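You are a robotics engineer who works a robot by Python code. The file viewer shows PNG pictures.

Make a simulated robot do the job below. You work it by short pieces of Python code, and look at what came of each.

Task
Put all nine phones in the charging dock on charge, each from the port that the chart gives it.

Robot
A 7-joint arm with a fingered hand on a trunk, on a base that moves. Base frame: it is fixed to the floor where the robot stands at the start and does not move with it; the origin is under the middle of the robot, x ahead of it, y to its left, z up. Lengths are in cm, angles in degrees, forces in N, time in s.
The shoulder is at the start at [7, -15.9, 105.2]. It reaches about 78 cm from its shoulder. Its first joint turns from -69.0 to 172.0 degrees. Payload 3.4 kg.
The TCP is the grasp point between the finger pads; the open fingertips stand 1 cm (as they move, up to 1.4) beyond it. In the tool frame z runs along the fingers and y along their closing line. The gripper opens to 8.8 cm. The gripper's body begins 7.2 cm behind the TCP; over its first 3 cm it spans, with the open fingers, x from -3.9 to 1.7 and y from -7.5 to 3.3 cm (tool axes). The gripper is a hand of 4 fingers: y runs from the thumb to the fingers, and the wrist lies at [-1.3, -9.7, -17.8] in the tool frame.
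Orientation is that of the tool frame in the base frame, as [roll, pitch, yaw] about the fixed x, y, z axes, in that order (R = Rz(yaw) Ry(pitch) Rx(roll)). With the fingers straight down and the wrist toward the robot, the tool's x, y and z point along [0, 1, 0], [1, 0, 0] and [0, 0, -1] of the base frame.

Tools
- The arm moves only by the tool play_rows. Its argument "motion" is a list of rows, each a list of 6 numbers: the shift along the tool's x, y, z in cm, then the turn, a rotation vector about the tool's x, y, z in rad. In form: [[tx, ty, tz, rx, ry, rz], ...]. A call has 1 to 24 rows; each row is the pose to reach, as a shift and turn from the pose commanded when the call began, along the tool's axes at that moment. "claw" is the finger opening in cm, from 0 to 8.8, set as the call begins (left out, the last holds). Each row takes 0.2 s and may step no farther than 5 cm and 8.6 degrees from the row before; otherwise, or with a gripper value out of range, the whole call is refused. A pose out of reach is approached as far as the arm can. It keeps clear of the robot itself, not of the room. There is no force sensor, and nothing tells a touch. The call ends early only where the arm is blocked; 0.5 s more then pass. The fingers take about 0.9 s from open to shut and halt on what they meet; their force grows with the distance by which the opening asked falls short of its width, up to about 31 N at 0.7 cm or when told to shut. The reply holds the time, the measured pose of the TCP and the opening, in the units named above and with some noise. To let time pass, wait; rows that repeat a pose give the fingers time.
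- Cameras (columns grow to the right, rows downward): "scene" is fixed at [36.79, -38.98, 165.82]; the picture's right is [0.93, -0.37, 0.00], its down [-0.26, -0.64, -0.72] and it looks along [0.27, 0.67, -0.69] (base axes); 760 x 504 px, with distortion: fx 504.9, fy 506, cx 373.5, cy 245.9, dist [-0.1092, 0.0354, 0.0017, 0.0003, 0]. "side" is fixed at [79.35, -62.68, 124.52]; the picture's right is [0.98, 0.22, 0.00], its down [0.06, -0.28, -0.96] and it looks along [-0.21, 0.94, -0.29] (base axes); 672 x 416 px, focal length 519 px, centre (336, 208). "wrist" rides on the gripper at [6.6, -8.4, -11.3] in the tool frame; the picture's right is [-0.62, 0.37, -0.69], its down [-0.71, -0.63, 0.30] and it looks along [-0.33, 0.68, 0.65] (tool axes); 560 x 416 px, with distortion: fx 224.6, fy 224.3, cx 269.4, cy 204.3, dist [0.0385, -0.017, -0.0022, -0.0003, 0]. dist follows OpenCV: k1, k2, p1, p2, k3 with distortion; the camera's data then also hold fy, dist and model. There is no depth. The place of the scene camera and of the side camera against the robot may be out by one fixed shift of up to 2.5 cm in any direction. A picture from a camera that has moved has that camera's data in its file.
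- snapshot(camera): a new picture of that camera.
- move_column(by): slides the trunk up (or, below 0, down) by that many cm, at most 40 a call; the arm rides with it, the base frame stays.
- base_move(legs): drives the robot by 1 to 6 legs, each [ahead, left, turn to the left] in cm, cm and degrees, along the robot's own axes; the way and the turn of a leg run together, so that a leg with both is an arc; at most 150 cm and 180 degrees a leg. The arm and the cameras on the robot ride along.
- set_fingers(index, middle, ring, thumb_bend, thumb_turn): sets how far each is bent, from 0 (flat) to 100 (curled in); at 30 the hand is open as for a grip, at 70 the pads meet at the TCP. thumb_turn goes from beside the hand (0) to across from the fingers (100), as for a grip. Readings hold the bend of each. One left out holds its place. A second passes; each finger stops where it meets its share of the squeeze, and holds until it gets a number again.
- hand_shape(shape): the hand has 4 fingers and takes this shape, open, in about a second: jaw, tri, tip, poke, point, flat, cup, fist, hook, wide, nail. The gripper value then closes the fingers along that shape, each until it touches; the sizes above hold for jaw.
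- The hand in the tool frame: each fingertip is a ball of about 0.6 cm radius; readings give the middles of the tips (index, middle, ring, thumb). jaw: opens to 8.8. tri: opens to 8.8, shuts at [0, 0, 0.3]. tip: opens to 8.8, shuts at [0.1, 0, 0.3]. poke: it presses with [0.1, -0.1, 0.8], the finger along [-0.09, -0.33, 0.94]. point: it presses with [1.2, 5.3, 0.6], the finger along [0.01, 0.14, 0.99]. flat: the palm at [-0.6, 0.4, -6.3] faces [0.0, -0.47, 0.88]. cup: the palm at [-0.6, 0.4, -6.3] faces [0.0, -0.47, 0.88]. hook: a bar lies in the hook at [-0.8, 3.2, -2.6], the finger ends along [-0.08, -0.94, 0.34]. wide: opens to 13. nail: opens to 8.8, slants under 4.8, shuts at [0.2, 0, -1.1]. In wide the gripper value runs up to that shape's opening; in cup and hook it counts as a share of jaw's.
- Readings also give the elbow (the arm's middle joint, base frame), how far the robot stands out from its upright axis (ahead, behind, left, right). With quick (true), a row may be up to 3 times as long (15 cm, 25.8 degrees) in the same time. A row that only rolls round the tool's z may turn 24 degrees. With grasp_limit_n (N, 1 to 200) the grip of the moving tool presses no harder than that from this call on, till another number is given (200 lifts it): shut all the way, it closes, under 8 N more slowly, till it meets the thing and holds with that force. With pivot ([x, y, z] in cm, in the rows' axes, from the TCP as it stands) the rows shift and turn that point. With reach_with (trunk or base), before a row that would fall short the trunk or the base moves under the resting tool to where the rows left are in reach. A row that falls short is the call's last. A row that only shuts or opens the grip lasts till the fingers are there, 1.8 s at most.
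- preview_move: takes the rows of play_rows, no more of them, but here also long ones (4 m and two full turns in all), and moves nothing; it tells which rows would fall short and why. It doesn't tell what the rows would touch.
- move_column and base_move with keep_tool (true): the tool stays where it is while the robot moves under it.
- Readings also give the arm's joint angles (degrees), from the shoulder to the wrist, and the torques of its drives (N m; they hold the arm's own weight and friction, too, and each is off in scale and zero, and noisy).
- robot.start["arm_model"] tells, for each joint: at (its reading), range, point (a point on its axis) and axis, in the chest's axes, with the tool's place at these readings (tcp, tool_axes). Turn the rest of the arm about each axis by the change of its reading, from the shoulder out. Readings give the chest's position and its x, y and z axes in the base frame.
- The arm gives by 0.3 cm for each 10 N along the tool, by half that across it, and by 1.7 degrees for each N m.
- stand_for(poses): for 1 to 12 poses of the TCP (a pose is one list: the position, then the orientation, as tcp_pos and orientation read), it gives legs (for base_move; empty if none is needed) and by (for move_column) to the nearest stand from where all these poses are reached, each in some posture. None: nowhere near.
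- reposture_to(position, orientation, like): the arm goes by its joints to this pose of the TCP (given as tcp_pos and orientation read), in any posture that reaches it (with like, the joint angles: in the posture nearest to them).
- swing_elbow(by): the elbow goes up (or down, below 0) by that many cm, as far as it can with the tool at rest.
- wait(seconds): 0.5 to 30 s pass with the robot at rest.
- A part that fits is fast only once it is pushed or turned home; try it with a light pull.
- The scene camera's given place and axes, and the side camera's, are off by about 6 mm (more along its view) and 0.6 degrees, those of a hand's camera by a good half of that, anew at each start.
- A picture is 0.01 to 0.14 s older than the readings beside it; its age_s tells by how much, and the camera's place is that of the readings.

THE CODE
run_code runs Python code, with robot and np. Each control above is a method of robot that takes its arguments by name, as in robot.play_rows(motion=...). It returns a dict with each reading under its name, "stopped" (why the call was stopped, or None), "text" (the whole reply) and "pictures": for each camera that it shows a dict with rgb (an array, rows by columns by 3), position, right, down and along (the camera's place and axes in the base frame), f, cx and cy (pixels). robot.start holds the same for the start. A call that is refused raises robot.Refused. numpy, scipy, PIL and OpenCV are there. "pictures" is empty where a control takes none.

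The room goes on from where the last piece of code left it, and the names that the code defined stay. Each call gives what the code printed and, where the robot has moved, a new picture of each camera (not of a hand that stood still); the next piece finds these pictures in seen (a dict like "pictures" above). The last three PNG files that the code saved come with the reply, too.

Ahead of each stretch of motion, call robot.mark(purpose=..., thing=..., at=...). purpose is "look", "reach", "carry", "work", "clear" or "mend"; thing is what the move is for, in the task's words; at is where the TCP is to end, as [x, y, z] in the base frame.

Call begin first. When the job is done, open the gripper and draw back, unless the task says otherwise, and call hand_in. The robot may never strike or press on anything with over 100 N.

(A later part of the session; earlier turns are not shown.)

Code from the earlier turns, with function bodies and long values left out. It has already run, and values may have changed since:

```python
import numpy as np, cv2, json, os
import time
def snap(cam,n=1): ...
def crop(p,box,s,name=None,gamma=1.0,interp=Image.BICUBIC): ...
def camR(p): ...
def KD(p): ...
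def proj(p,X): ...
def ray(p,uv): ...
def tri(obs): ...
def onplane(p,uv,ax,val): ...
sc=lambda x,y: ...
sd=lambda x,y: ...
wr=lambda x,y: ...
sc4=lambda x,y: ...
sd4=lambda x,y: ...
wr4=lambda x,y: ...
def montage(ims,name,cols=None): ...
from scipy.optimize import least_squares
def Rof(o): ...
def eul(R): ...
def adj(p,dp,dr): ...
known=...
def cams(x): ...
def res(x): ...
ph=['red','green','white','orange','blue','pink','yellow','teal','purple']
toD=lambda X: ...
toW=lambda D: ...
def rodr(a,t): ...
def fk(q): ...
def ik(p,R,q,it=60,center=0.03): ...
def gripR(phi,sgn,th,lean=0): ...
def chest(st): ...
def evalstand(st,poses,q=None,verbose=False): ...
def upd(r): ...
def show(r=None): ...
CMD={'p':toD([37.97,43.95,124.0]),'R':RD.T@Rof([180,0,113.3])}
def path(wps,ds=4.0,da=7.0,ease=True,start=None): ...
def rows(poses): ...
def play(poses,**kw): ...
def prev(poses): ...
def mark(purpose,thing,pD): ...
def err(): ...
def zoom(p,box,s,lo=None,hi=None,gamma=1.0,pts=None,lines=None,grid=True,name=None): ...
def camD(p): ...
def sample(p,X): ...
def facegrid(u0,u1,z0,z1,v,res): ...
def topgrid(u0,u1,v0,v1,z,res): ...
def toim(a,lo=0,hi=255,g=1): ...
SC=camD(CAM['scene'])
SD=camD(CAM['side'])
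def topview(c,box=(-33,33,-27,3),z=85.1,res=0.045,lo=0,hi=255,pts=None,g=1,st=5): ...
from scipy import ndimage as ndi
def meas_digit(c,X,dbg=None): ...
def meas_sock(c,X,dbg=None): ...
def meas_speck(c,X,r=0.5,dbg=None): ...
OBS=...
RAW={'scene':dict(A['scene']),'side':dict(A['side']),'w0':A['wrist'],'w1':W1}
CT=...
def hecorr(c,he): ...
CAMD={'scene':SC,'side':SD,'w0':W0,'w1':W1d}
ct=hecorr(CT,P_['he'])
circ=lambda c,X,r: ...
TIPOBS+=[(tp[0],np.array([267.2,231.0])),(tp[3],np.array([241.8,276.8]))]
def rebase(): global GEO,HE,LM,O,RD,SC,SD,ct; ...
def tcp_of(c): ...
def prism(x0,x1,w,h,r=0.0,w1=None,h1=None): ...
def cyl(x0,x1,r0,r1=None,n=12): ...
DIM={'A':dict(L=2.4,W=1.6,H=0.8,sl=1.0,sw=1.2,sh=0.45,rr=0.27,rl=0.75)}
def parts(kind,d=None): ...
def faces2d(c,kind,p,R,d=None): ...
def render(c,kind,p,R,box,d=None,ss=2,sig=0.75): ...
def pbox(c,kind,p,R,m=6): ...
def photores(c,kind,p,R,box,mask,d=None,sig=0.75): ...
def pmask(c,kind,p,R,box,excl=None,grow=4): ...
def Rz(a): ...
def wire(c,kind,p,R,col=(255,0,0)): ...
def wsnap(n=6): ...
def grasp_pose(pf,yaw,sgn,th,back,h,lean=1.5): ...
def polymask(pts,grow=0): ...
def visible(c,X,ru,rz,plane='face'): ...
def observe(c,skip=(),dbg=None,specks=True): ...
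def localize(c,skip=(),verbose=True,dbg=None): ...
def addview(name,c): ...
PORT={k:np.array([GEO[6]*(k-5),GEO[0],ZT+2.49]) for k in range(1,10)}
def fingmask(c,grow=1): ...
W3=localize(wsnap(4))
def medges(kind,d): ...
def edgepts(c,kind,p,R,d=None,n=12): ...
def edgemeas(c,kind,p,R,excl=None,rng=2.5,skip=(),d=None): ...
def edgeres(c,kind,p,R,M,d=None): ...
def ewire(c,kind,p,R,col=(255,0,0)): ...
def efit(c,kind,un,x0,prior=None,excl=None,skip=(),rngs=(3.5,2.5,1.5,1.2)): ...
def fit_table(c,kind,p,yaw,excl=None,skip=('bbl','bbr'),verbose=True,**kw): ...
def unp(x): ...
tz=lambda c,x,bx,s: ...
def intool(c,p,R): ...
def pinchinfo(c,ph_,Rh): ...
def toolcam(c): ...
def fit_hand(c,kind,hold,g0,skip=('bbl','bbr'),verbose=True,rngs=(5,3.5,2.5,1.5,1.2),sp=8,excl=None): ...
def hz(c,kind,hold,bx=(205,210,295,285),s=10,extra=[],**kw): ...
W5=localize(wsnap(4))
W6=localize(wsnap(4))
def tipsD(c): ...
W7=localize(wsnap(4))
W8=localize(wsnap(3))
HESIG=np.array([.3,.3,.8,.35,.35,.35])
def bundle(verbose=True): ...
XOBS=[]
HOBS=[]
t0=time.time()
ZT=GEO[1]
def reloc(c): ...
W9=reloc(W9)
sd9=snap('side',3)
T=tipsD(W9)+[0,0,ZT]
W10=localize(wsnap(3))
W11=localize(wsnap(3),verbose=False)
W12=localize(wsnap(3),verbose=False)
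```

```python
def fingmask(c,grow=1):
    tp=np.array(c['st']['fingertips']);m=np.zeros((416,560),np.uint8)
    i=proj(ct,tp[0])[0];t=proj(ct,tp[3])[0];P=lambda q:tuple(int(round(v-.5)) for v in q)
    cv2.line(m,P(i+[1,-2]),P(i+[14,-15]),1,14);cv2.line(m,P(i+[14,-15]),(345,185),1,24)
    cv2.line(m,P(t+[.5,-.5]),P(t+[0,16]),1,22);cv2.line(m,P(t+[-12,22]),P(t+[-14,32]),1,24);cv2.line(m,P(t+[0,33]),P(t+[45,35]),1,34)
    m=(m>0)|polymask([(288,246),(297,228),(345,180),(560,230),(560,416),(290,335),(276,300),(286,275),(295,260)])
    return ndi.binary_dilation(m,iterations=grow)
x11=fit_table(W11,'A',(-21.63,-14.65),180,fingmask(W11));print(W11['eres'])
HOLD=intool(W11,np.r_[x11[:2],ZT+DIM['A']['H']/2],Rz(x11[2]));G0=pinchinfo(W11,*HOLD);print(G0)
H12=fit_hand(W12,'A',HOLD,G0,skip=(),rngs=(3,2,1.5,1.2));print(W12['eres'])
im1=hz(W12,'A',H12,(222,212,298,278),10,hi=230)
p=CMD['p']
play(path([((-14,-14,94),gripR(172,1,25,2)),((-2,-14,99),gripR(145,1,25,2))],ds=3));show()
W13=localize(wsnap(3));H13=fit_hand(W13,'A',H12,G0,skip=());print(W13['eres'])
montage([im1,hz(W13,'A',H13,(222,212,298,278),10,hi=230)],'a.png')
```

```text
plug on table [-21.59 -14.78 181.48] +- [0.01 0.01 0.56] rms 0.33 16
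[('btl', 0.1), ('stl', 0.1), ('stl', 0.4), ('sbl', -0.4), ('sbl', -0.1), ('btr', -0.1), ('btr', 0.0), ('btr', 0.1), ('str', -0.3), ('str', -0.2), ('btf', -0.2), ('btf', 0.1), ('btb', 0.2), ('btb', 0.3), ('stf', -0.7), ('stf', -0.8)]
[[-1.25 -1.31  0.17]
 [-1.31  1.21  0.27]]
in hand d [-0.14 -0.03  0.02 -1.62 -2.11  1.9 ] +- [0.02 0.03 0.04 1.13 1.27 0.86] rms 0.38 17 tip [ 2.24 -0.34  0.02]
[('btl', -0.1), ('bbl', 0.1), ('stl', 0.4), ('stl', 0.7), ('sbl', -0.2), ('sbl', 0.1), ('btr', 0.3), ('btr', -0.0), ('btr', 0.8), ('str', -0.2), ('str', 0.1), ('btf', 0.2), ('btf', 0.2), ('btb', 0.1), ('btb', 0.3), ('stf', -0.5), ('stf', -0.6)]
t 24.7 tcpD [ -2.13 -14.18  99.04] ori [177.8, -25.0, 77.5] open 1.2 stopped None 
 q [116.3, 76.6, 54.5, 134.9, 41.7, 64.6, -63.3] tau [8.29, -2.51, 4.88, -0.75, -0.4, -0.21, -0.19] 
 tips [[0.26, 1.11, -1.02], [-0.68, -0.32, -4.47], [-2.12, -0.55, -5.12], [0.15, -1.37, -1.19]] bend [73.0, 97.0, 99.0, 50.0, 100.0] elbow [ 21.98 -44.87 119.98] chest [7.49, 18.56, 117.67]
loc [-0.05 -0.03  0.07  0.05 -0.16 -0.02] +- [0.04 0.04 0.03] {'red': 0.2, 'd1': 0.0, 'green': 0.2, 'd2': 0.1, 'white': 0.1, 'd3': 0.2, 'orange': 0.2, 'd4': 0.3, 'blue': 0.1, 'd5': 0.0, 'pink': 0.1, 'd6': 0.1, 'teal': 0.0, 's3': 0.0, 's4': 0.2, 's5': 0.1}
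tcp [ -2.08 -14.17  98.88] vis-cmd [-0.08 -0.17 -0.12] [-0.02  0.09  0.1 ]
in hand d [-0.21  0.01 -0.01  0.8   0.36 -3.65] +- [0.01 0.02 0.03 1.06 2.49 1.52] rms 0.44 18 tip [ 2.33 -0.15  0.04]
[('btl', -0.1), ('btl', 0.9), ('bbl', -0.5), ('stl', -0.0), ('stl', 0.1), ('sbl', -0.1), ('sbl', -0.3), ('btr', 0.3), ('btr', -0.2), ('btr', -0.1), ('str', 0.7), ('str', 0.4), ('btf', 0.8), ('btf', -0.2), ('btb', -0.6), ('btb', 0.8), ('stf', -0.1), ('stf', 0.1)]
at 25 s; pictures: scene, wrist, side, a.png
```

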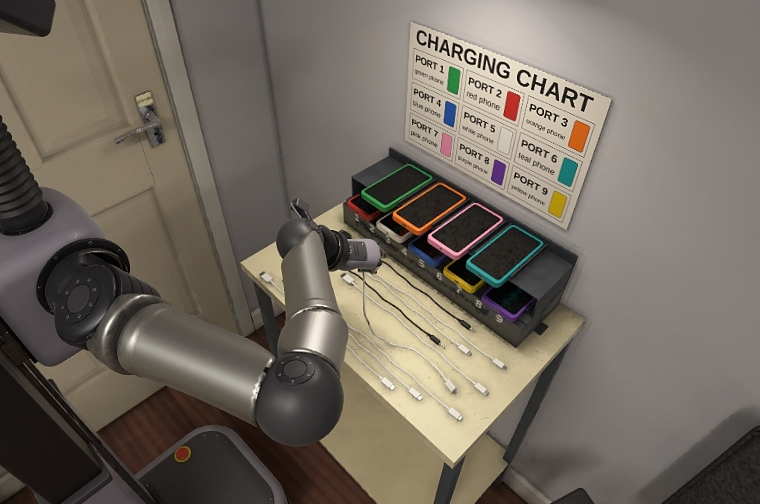

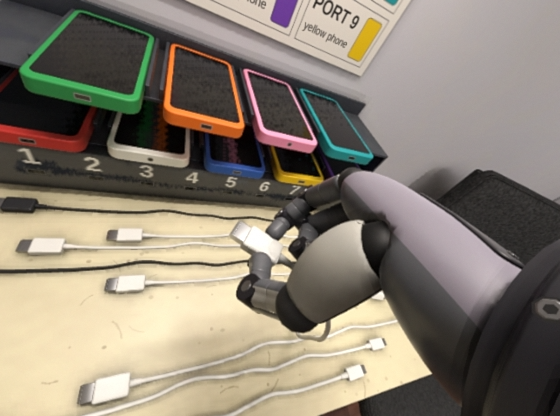

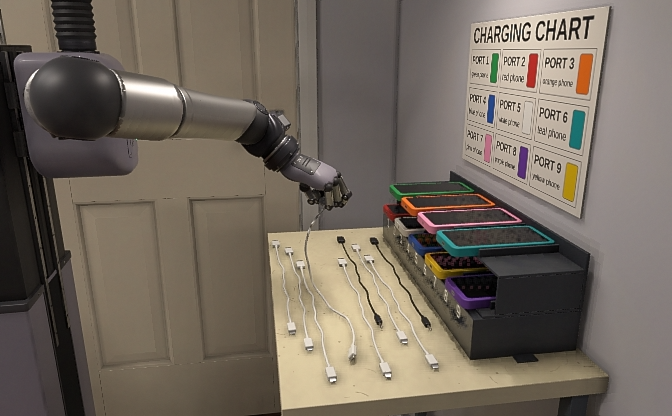

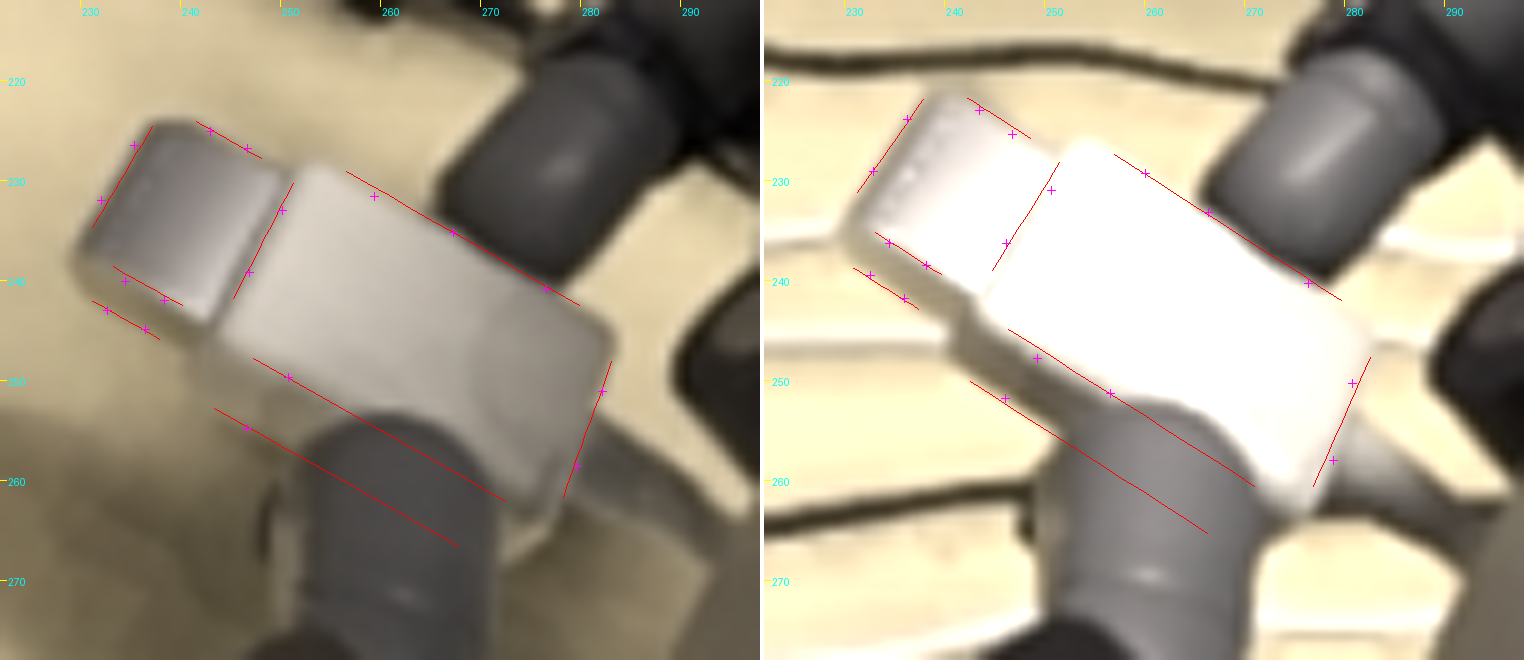

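```python
def fixed(n=2):
    a=dict(SC);b=dict(SD)
    for q,nm in((a,'scene'),(b,'side')):
        s=snap(nm,n);q['avg']=s['avg'];q['rgb']=s['rgb'];q.pop('_f32',None);q.pop('M',None)
    return a,b
s1,s2=fixed()
montage([zoom(s1,(335,235,495,425),4.5),zoom(s2,(275,175,415,390),4)],'a.png')
for a,b in [((451,387),(352.5,353))]: print(tri([(SC,np.array(a,float)),(SD,np.array(b,float))]))
```

```text
(array([ 21.67, -14.83,  85.48]), [array([ 0.1, -0.2]), array([-0.3,  0.2])])
at 27 s; pictures: a.png
```

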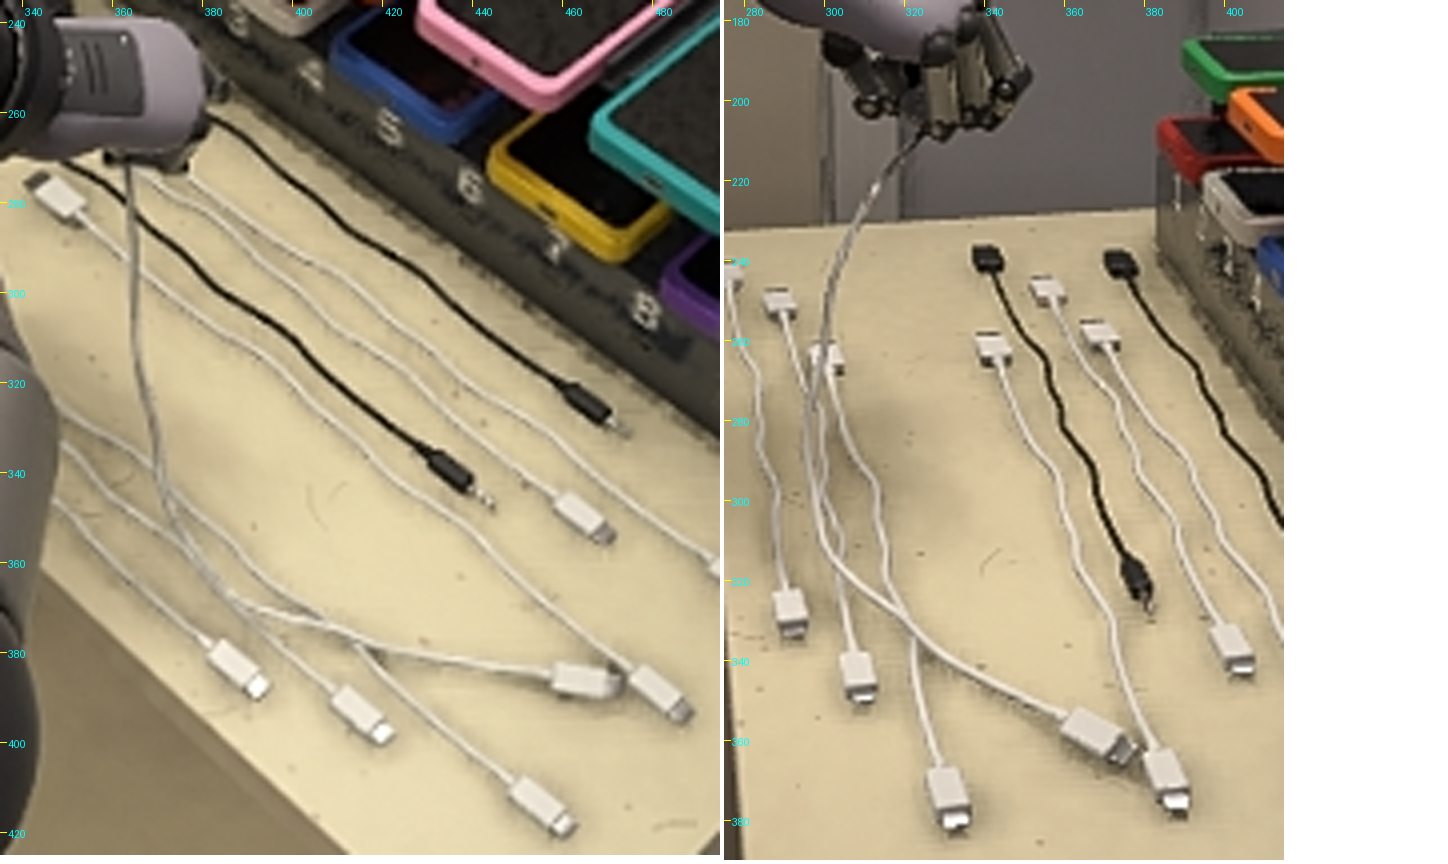

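```python
pa=path([((11,-12,111),gripR(120,1,25,2)),((19,-12,120),gripR(100,1,25,2)),((20,-17,120.5),gripR(90,1,25,2))],ds=3.2)
r=prev(pa)
prev(path([((20,-23,116),gripR(90,1,25,2)),((20,-21,100),gripR(90,1,25,2)),((20,-1,86.5),gripR(90,1,25,2))],start=pa[-1]))
if 'every row' in r['text']:
    play(pa);show()
```

```text
every row is in reach
fingertips at the last pose, as now bent (base frame): [[63.8, -3.2, 121.6], [61.1, -2.7, 124.4], [59.6, -3.1, 124.3], [62.8, -0.9, 121.7]]
would fall short: row 2, 3 (row 2: joint 1, 6 at its end (1 is at the shoulder); short by 2.4 cm and 0.0 degrees; another posture of the arm reaches the last pose; with reach_with the robot looks for a place from which the rows are in reach)
fingertips at the last pose, as now bent (base frame): [[78.7, 2.7, 87.6], [76.0, 3.2, 90.4], [74.5, 2.8, 90.3], [77.7, 5.0, 87.7]]
t 30.6 tcpD [ 20.17 -16.83 120.66] ori [177.9, -25.1, 22.3] open 1.19 stopped None 
 q [139.2, 81.2, 72.4, 111.7, 59.4, 112.8, -67.8] tau [7.54, -6.97, 4.93, -1.28, -0.38, -0.11, -0.14] 
 tips [[0.26, 1.11, -1.02], [-0.68, -0.32, -4.47], [-2.12, -0.55, -5.12], [0.15, -1.37, -1.19]] bend [73.0, 97.0, 99.0, 50.0, 100.0] elbow [ 22.62 -48.48 122.4 ] chest [7.5, 18.52, 117.69]
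at 31 s; pictures: scene, wrist, side
```

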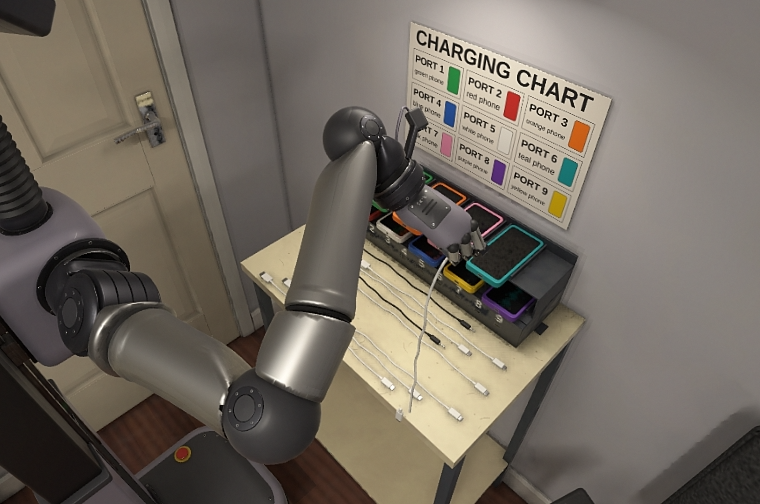

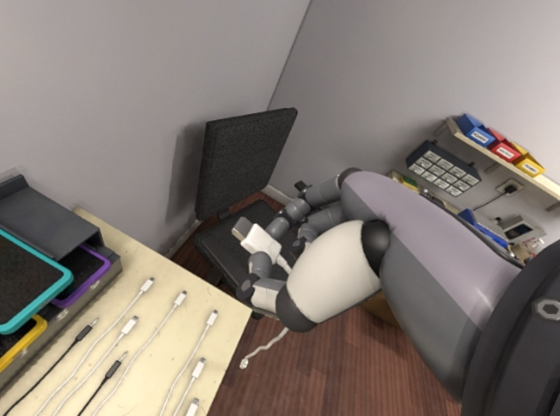

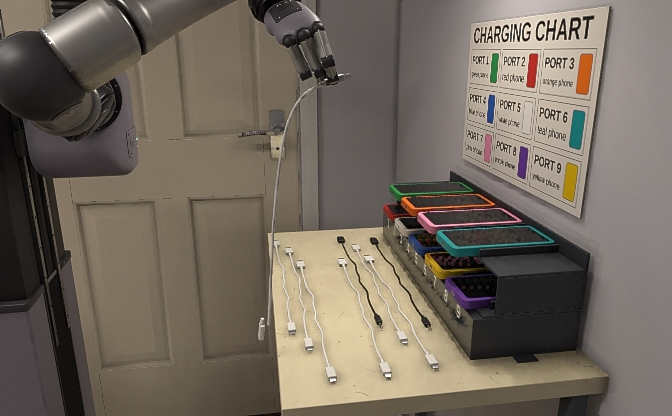

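```python
s1,s2=fixed(1);W14=localize(wsnap(3));print(robot.snapshot(camera='side')['text'])
H14=fit_hand(W14,'A',H13,G0,skip=());print(W14['eres'])
montage([zoom(s1,(380,380,430,435),10),zoom(s2,(240,295,290,350),10),zoom(W14,(225,320,285,380),9)],'a.png')
Hw=(W14['tcp'][0]+W14['tcp'][1]@H14[0],W14['tcp'][1]@H14[1]);print(Hw[0],eul(Hw[1]))
montage([hz(W14,'A',H14,(222,208,298,278),10),zoom(s2,(305,55,365,100),14,lines=ewire(SD,'A',*Hw))],'b.png')
```

```text
loc [-0.27  0.    0.38  0.02  0.03  0.  ] +- [0.1  0.1  0.25] {'yellow': 0.1, 'teal': 3.8, 'purple': 0.4}
tcp [ 19.78 -16.87 120.99] vis-cmd [-0.22  0.13  0.49] [ 0.17  0.12 -0.03]
taken
in hand d [ -0.34  -0.11  -0.01 -34.   -18.57  -4.03] +- [0.02 0.02 0.05 8.8  1.58 0.94] rms 0.43 14 tip [ 2.7  -0.18 -0.63]
[('btl', -0.0), ('btl', 0.3), ('stl', 0.0), ('stl', -0.1), ('btr', 0.0), ('btr', -0.0), ('str', -0.0), ('str', -0.0), ('btf', -0.7), ('btf', 0.4), ('btb', -0.1), ('btb', 0.5), ('stf', -1.2), ('stf', 0.1)]
[ 19.56 -15.55 122.39] [-35.67 -20.52  91.53]
at 34 s; pictures: a.png, b.png
```

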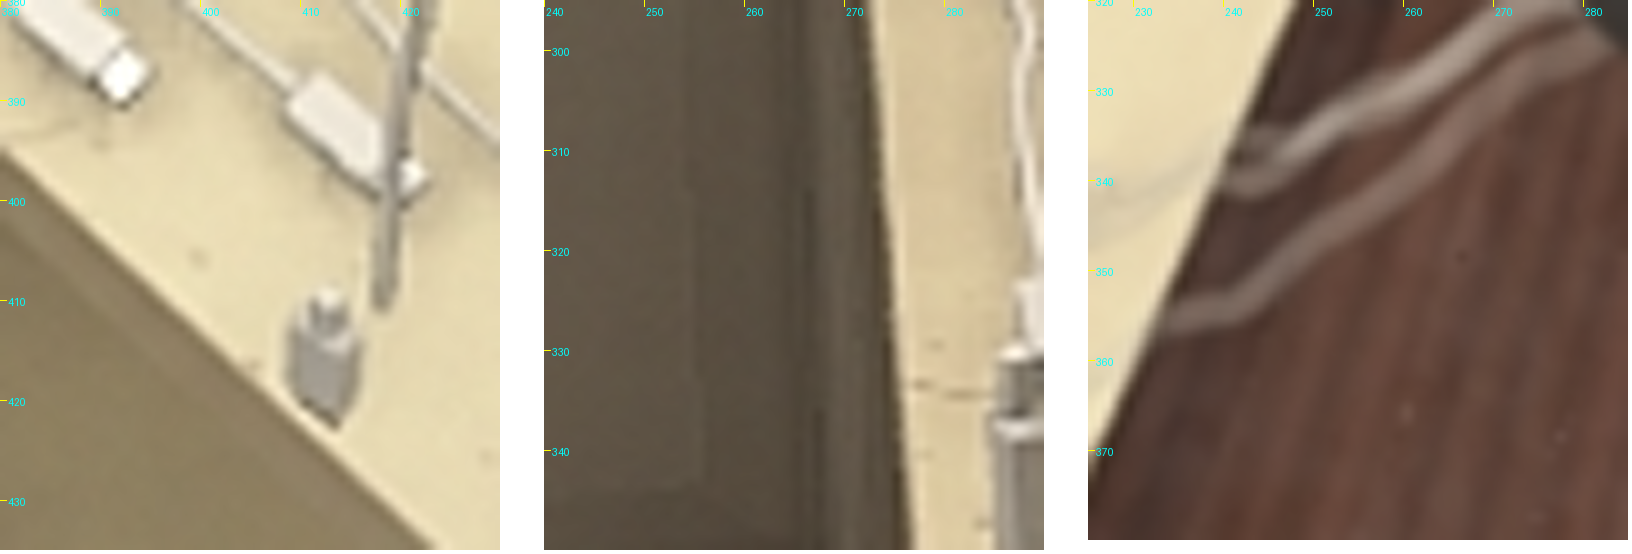

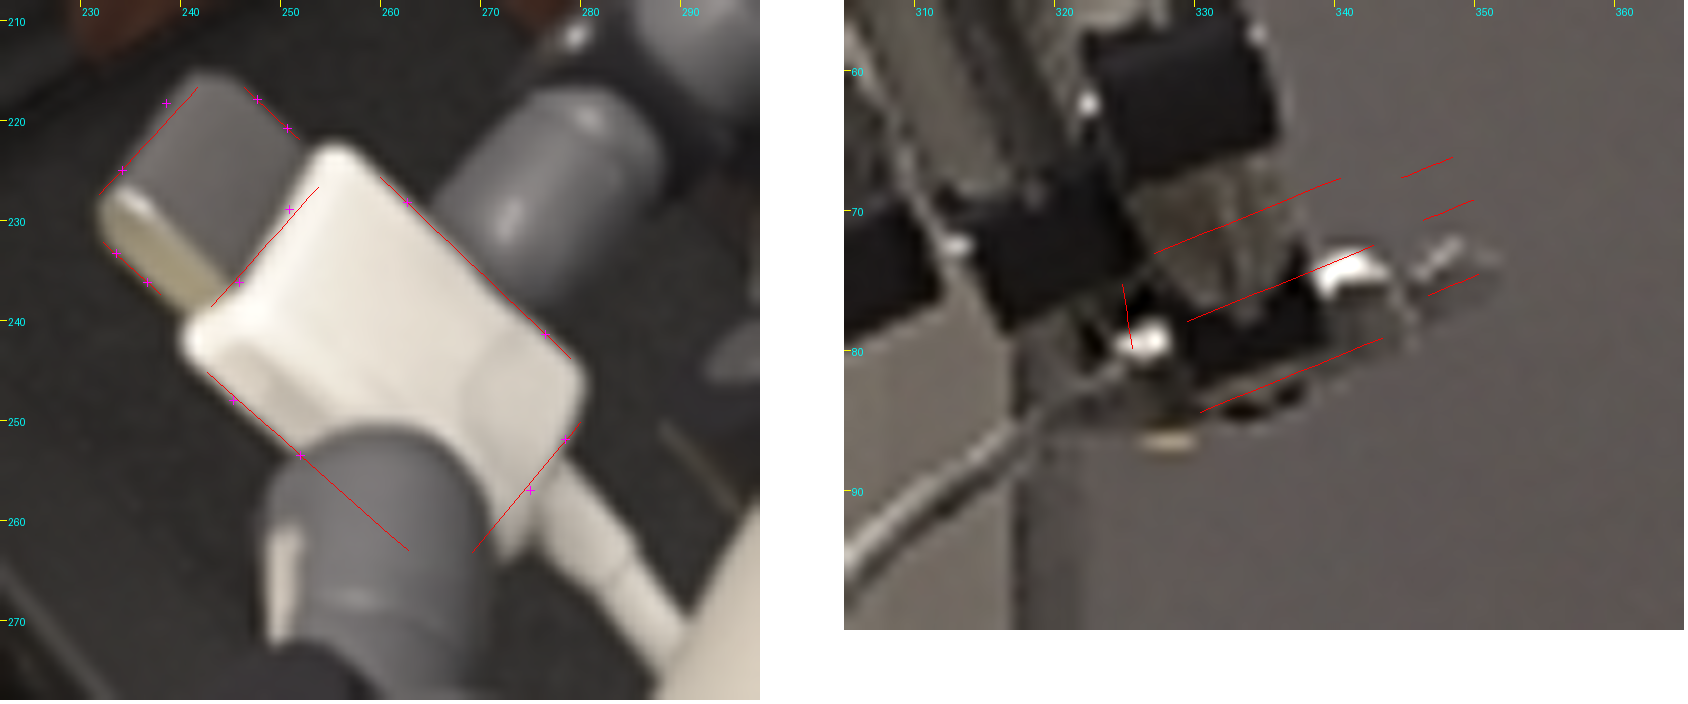

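```python
s1,s2=fixed(1)
montage([zoom(s1,(360,330,470,440),5),zoom(s2,(230,250,340,360),5)],'a.png')
R25=gripR(90,1,25,2);gl=grasp_pose((20,-12.7),105,1,25,1.3,0.6,2);print(gl[0])
for f in (105,120):
    pa=path([((20,-20.5,118),gripR(f-5,1,30,2)),((20,-20,104),gripR(f,1,30,2)),(gl[0]+[0,-.5,4],gl[1]),(gl[0]+[0,0,1.5],gl[1])],ds=3.2)
    r=prev(pa)
prev(path([(gl[0]+[0,0,3],gl[1]),((20,-1,86.5),R25)],start=pa[-1]))
```

```text
[ 20.42 -13.58  84.56]
every row is in reach
fingertips at the last pose, as now bent (base frame): [[67.4, -2.3, 87.2], [64.7, -2.4, 89.9], [63.3, -3.2, 89.9], [65.9, -0.2, 87.2]]
every row is in reach
fingertips at the last pose, as now bent (base frame): [[67.4, -2.3, 87.2], [64.7, -2.4, 89.9], [63.3, -3.2, 89.9], [65.9, -0.2, 87.2]]
every row is in reach
fingertips at the last pose, as now bent (base frame): [[78.7, 2.7, 87.6], [76.0, 3.2, 90.4], [74.5, 2.8, 90.3], [77.8, 5.0, 87.7]]
at 38 s; pictures: scene, wrist, side, a.png
```

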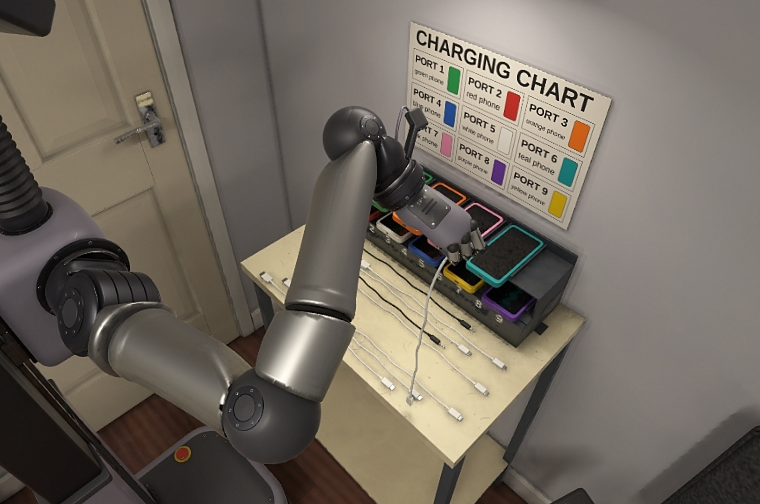

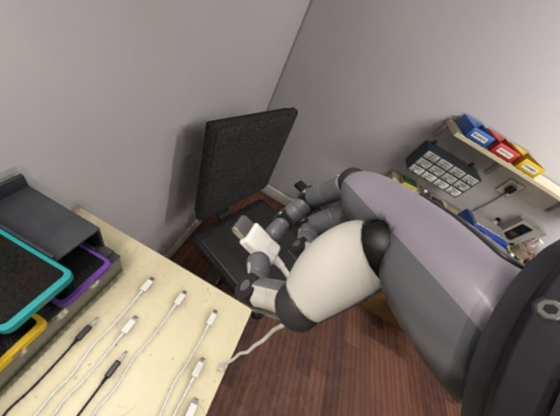

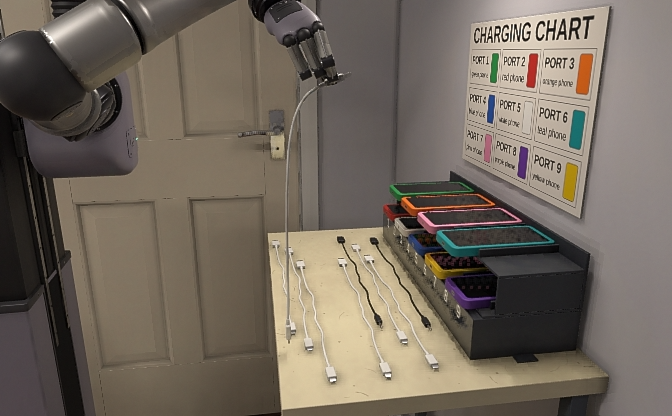

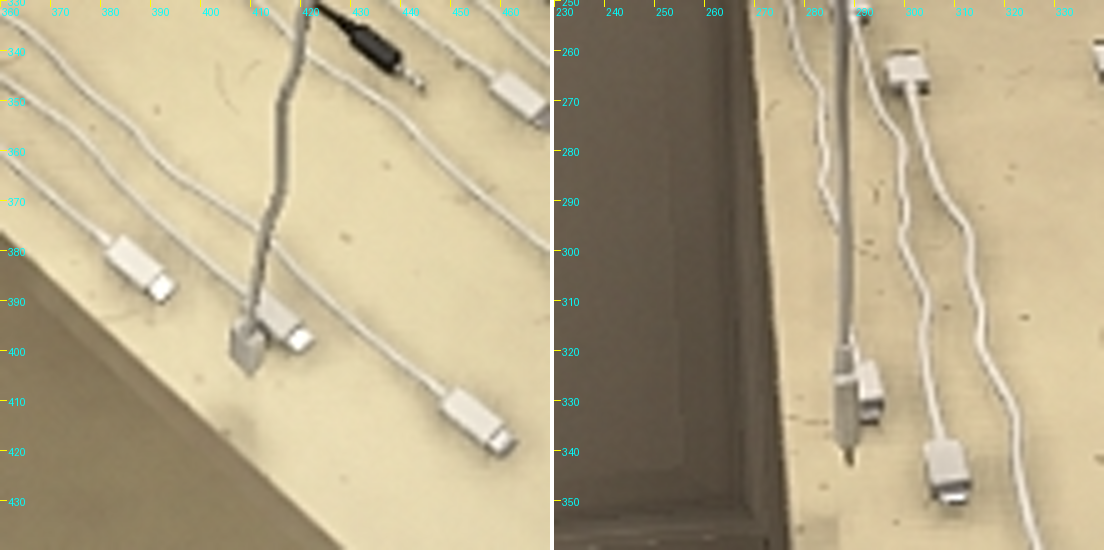

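```python
pa=path([((20,-22,120),gripR(100,1,32,2)),((20,-21.5,112),gripR(110,1,35,2)),((20,-19.5,101),gripR(112,1,33,2)),(gl[0]+[0,-.7,4.5],gl[1]),(gl[0]+[0,0,1.8],gl[1])],ds=2.6)
r=prev(pa);print(len(pa))
if 'every row' in r['text']:
    play(pa);show()
    W15=localize(wsnap(3));print(tipsD(W15))
    s1,s2=fixed(1)
    montage([zoom(W15,(205,195,310,300),7),zoom(s2,(250,280,400,400),5)],'a.png')
```

```text
every row is in reach
fingertips at the last pose, as now bent (base frame): [[67.4, -2.3, 87.5], [64.7, -2.4, 90.2], [63.3, -3.2, 90.2], [65.9, -0.2, 87.5]]
18
t 41.7 tcpD [ 20.16 -13.62  86.28] ori [177.8, -25.0, 37.4] open 1.07 stopped None 
 q [124.3, 76.5, 19.5, 109.9, 28.5, 57.8, -31.0] tau [7.32, -5.42, 4.62, -0.97, -0.35, 0.14, -0.17] 
 tips [[0.38, 1.03, -0.98], [-0.75, -0.3, -4.61], [-2.12, -0.48, -5.27], [0.16, -1.41, -1.18]] bend [73.0, 98.0, 100.0, 50.0, 100.0] elbow [ 22.07 -46.06 119.54] chest [7.49, 18.41, 117.58]
loc [ 0.13  0.03 -0.07  0.01 -0.   -0.01] +- [0.06 0.1  0.06] {'purple': 0.1, 'd9': 0.1}
tcp [ 20.17 -13.76  86.21] vis-cmd [-0.25 -0.19 -0.15] [0.16 0.06 0.05]
[[ 21.15 -13.58   2.34]
 [ 18.86 -14.48   2.35]]
at 42 s; pictures: scene, wrist, side, a.png
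```

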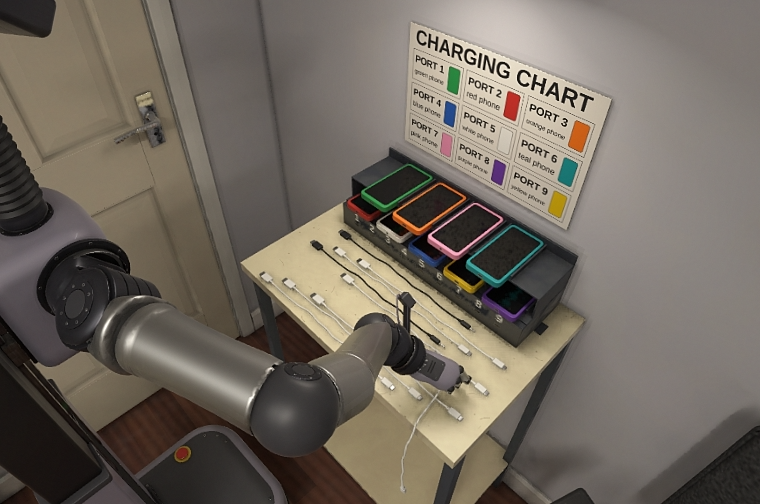

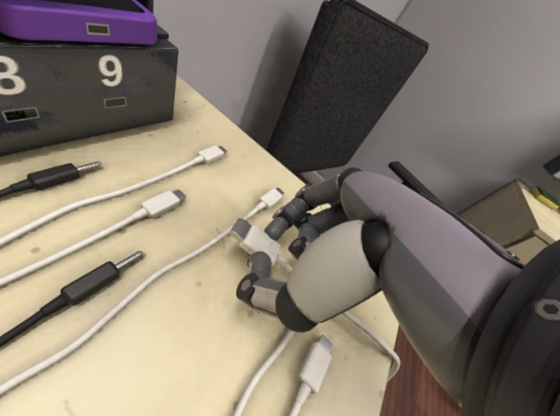

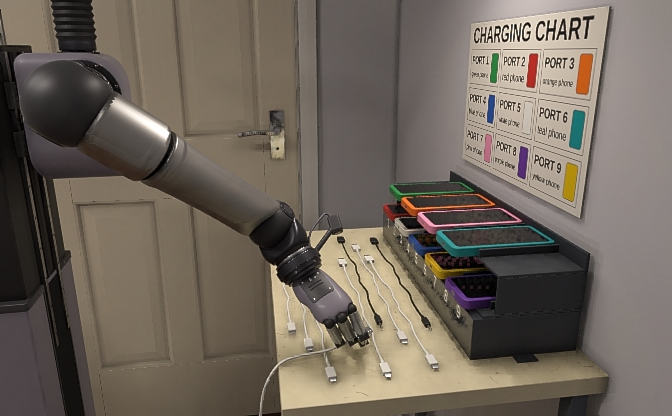

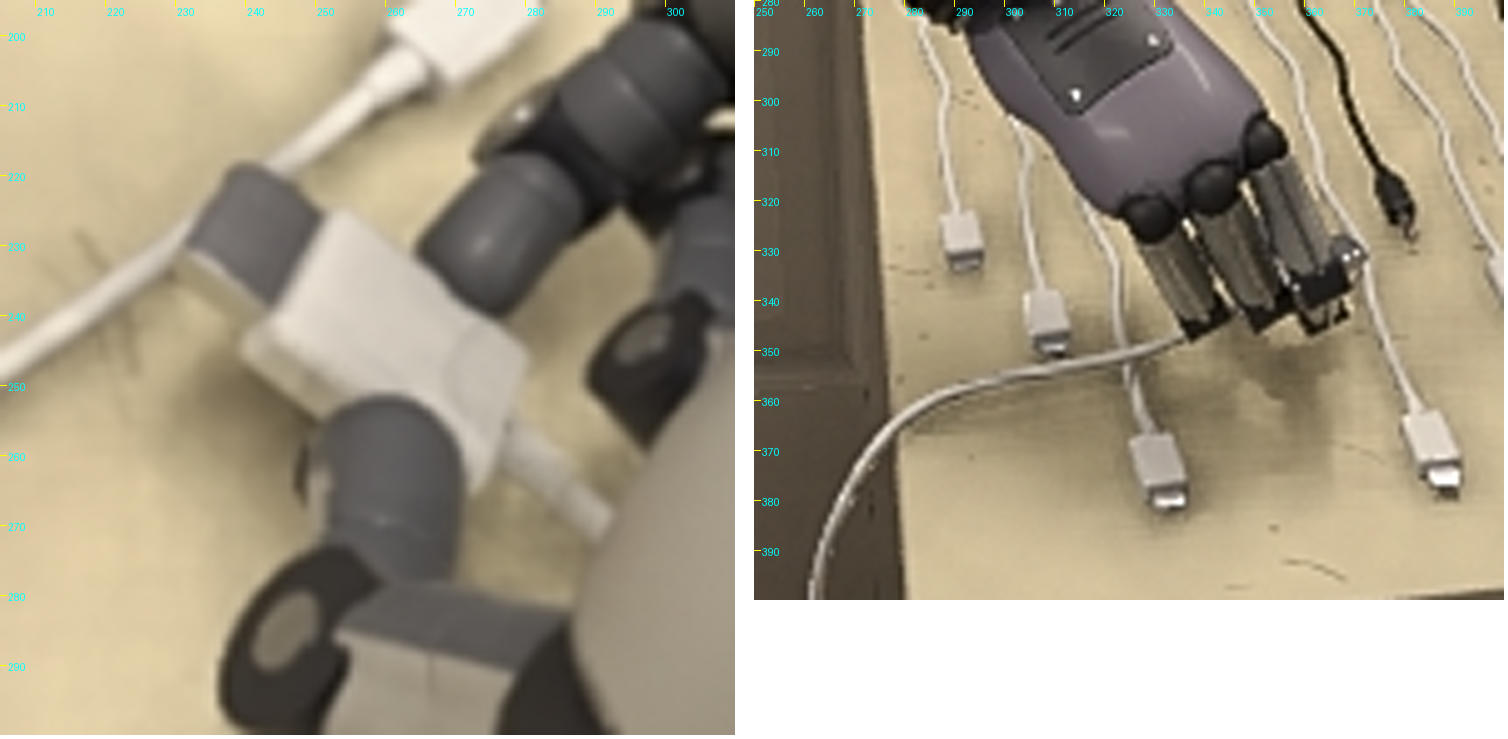

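```python
mark('mend','USB plug of the cable for port 9',CMD['p']+[0,-.3,-1.7])
play(path([(CMD['p']+[0,-.3,-1.78],CMD['R'])],ds=.6));show()
W16=localize(wsnap(4));print(tipsD(W16))
T=tipsD(W16);m=T.mean(0);x16=fit_table(W16,'A',m[:2]+1.4*Rz(105)[:2,0],105,fingmask(W16),rngs=(5,3.5,2.5,1.5,1.2));print(W16['eres'])
tz(W16,x16,(215,205,300,285),10).save('a.png')
```

```text
t 43.8 tcpD [ 20.28 -13.85  84.72] ori [177.8, -25.0, 37.4] open 1.07 stopped None 
 q [120.4, 74.8, 19.7, 108.4, 26.4, 56.0, -27.0] tau [7.39, -4.87, 4.07, -1.18, -0.43, 0.12, -0.12] 
 tips [[0.38, 1.03, -0.98], [-0.74, -0.33, -4.5], [-2.12, -0.48, -5.27], [0.16, -1.41, -1.18]] bend [73.0, 97.0, 99.0, 50.0, 100.0] elbow [ 22.16 -44.71 119.85] chest [7.49, 18.42, 117.58]
loc [ 0.12 -0.08 -0.06 -0.02 -0.   -0.02] +- [0.09 0.15 0.08] {'d9': 0.0}
tcp [ 20.41 -14.07  84.58] vis-cmd [-0.01 -0.19  0.  ] [ 0.07  0.08 -0.03]
[[ 21.39 -13.88   0.71]
 [ 19.1  -14.78   0.72]]
plug on table [ 19.96 -12.88 104.4 ] +- [0.01 0.01 0.73] rms 0.38 15
[('btl', -0.2), ('stl', 0.3), ('stl', 0.3), ('sbl', -0.1), ('sbl', -0.2), ('btr', 0.2), ('btr', 0.1), ('str', -0.6), ('str', -0.7), ('btf', -0.2), ('btf', 0.3), ('btb', 0.1), ('btb', 0.2), ('stf', -0.8), ('stf', -0.5)]
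at 44 s; pictures: scene, wrist, side, a.png
```

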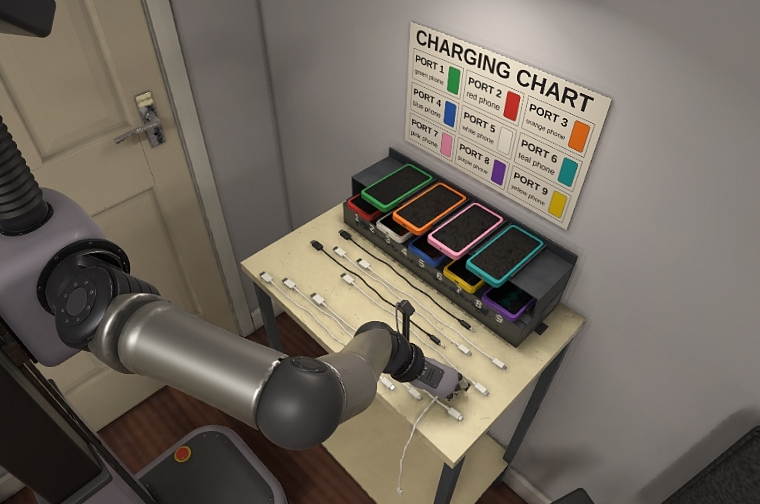

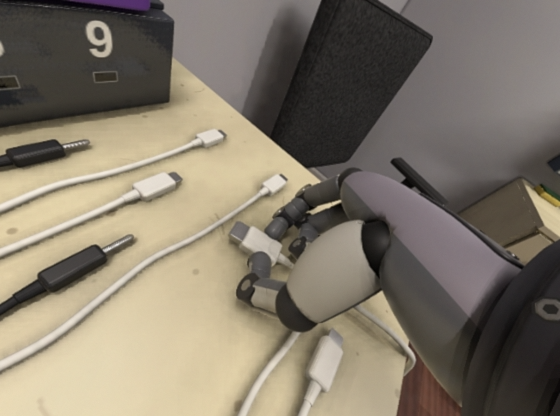

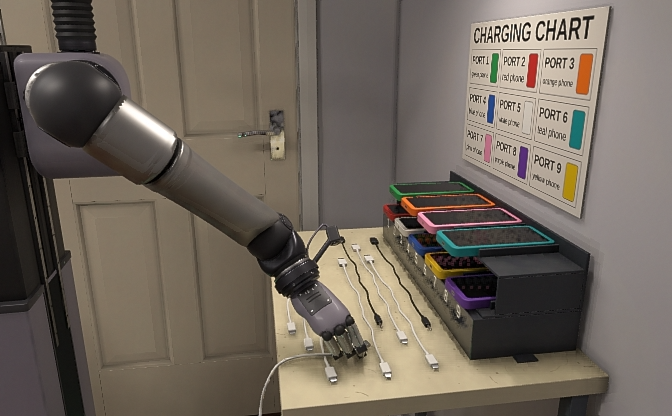

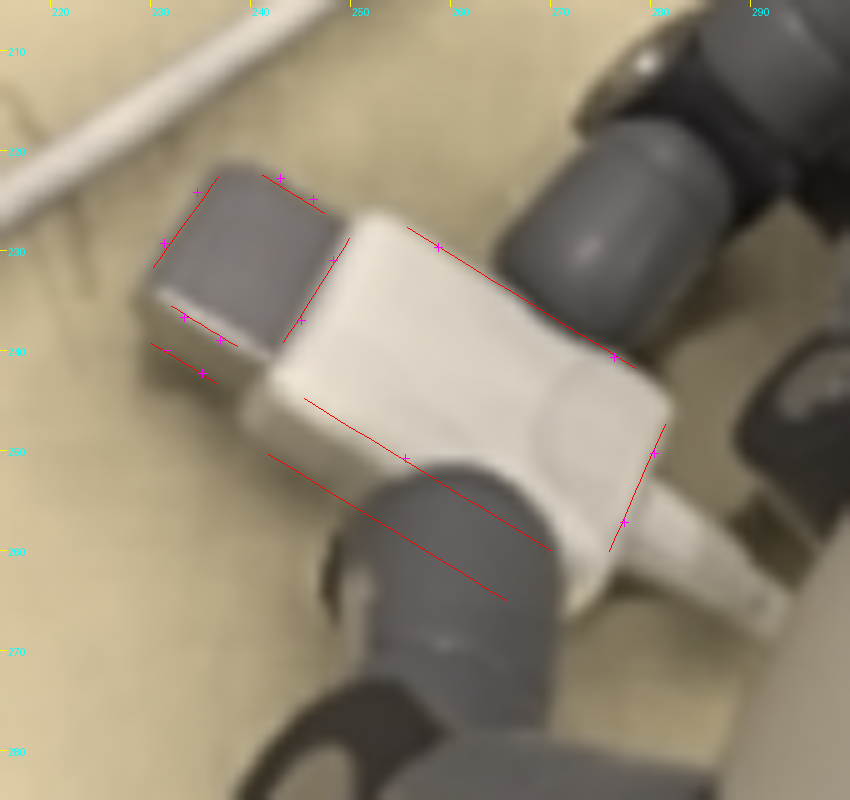

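```python
DIM['A']['sl']=0.95
def setports():
    global PORT
    PORT={k:np.array([5.0*(k-5),GEO[0],GEO[4]-2.15]) for k in range(1,10)}
setports();print(PORT[9],PORT[9][2]-ZT)
def meas_port(c,X,dbg=None,dims=(1.47,.72,1.25,.5)):
    res=.02;G=facegrid(X[0]-1.3,X[0]+1.3,X[2]-.9,X[2]+.9,X[1],res);a=sample(c,G);g=a.mean(2).astype(np.float32)
    uu,zz=np.meshgrid(np.arange(-.96+res/2,.96,res),np.arange(-.56+res/2,.56,res))
    o=((abs(uu)<dims[0]/2)&(abs(zz)<dims[1]/2))*1.;i=((abs(uu)<dims[2]/2)&(abs(zz)<dims[3]/2))*1.
    pu=np.linalg.norm(np.diff(proj(c,[X,X+[.1,0,0]]),axis=0))*10;pz=np.linalg.norm(np.diff(proj(c,[X,X+[0,0,.1]]),axis=0))*10
    T=ndi.gaussian_filter(1.3*o-2.0*i,(.8/pz/res,.8/pu/res)).astype(np.float32)
    m=cv2.matchTemplate(g,T,cv2.TM_CCOEFF_NORMED);j=np.unravel_index(m.argmax(),m.shape)
    Y=X+[(j[1]-(m.shape[1]-1)/2)*res,0,-(j[0]-(m.shape[0]-1)/2)*res]
    if dbg is not None: dbg.append(toim(a,10,150))
    return proj(c,Y)[0],Y,m.max()
for nm,c in [('w2',CAMD['w2']),('w7',CAMD['w7']),('w10',W10),('w15',W15),('w16',W16)]:
    print(nm,[(k,(m[1]-PORT[k])[[0,2]].round(2).tolist(),round(float(m[2]),2)) for k in PORT if visible(c,PORT[k],.9,.5) for m in [meas_port(c,PORT[k])]])
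play([(CMD['p']+[0,0,-.12],CMD['R']),(CMD['p']+[0,0,-.22],CMD['R'])]);show()
W17=localize(wsnap(4))
montage([topview(c,(0,32,-25,2),z=ZT,res=.045,lo=60) for c in (W15,SC)],'a.png')
```

```text
[20.    0.7  87.47] 2.5121719563194915
w2 [(1, [0.0, 0.02], 0.73), (2, [-0.02, 0.0], 0.92), (3, [0.0, 0.0], 0.94), (4, [0.02, -0.02], 0.91), (5, [0.02, -0.02], 0.9), (6, [0.06, 0.0], 0.85), (7, [0.0, 0.0], 0.8)]
w7 [(1, [0.02, 0.02], 0.76)]
w10 [(1, [0.0, 0.02], 0.85), (2, [0.02, 0.0], 0.9), (4, [0.02, 0.0], 0.95), (5, [0.04, -0.02], 0.93)]
w15 [(9, [0.04, -0.04], 0.95)]
w16 [(9, [0.04, -0.02], 0.93)]
t 44.6 tcpD [ 20.39 -14.02  84.61] ori [177.8, -25.0, 37.4] open 1.12 stopped None 
 q [119.8, 74.3, 19.8, 108.2, 26.3, 55.9, -26.3] tau [6.4, -4.63, 3.6, -0.8, -0.14, -0.09, -0.19] 
 tips [[0.38, 1.03, -0.98], [-0.74, -0.33, -4.5], [-2.12, -0.48, -5.27], [0.16, -1.31, -1.19]] bend [73.0, 97.0, 99.0, 50.0, 100.0] elbow [ 22.09 -44.75 119.56] chest [7.46, 18.43, 117.58]
loc [ 0.03 -0.04 -0.06 -0.01  0.   -0.01] +- [0.08 0.13 0.07] {'d9': 0.0}
tcp [ 20.26 -14.21  84.51] vis-cmd [-0.16 -0.33  0.15] [0.12 0.05 0.01]
at 45 s; pictures: scene, wrist, side, a.png
```

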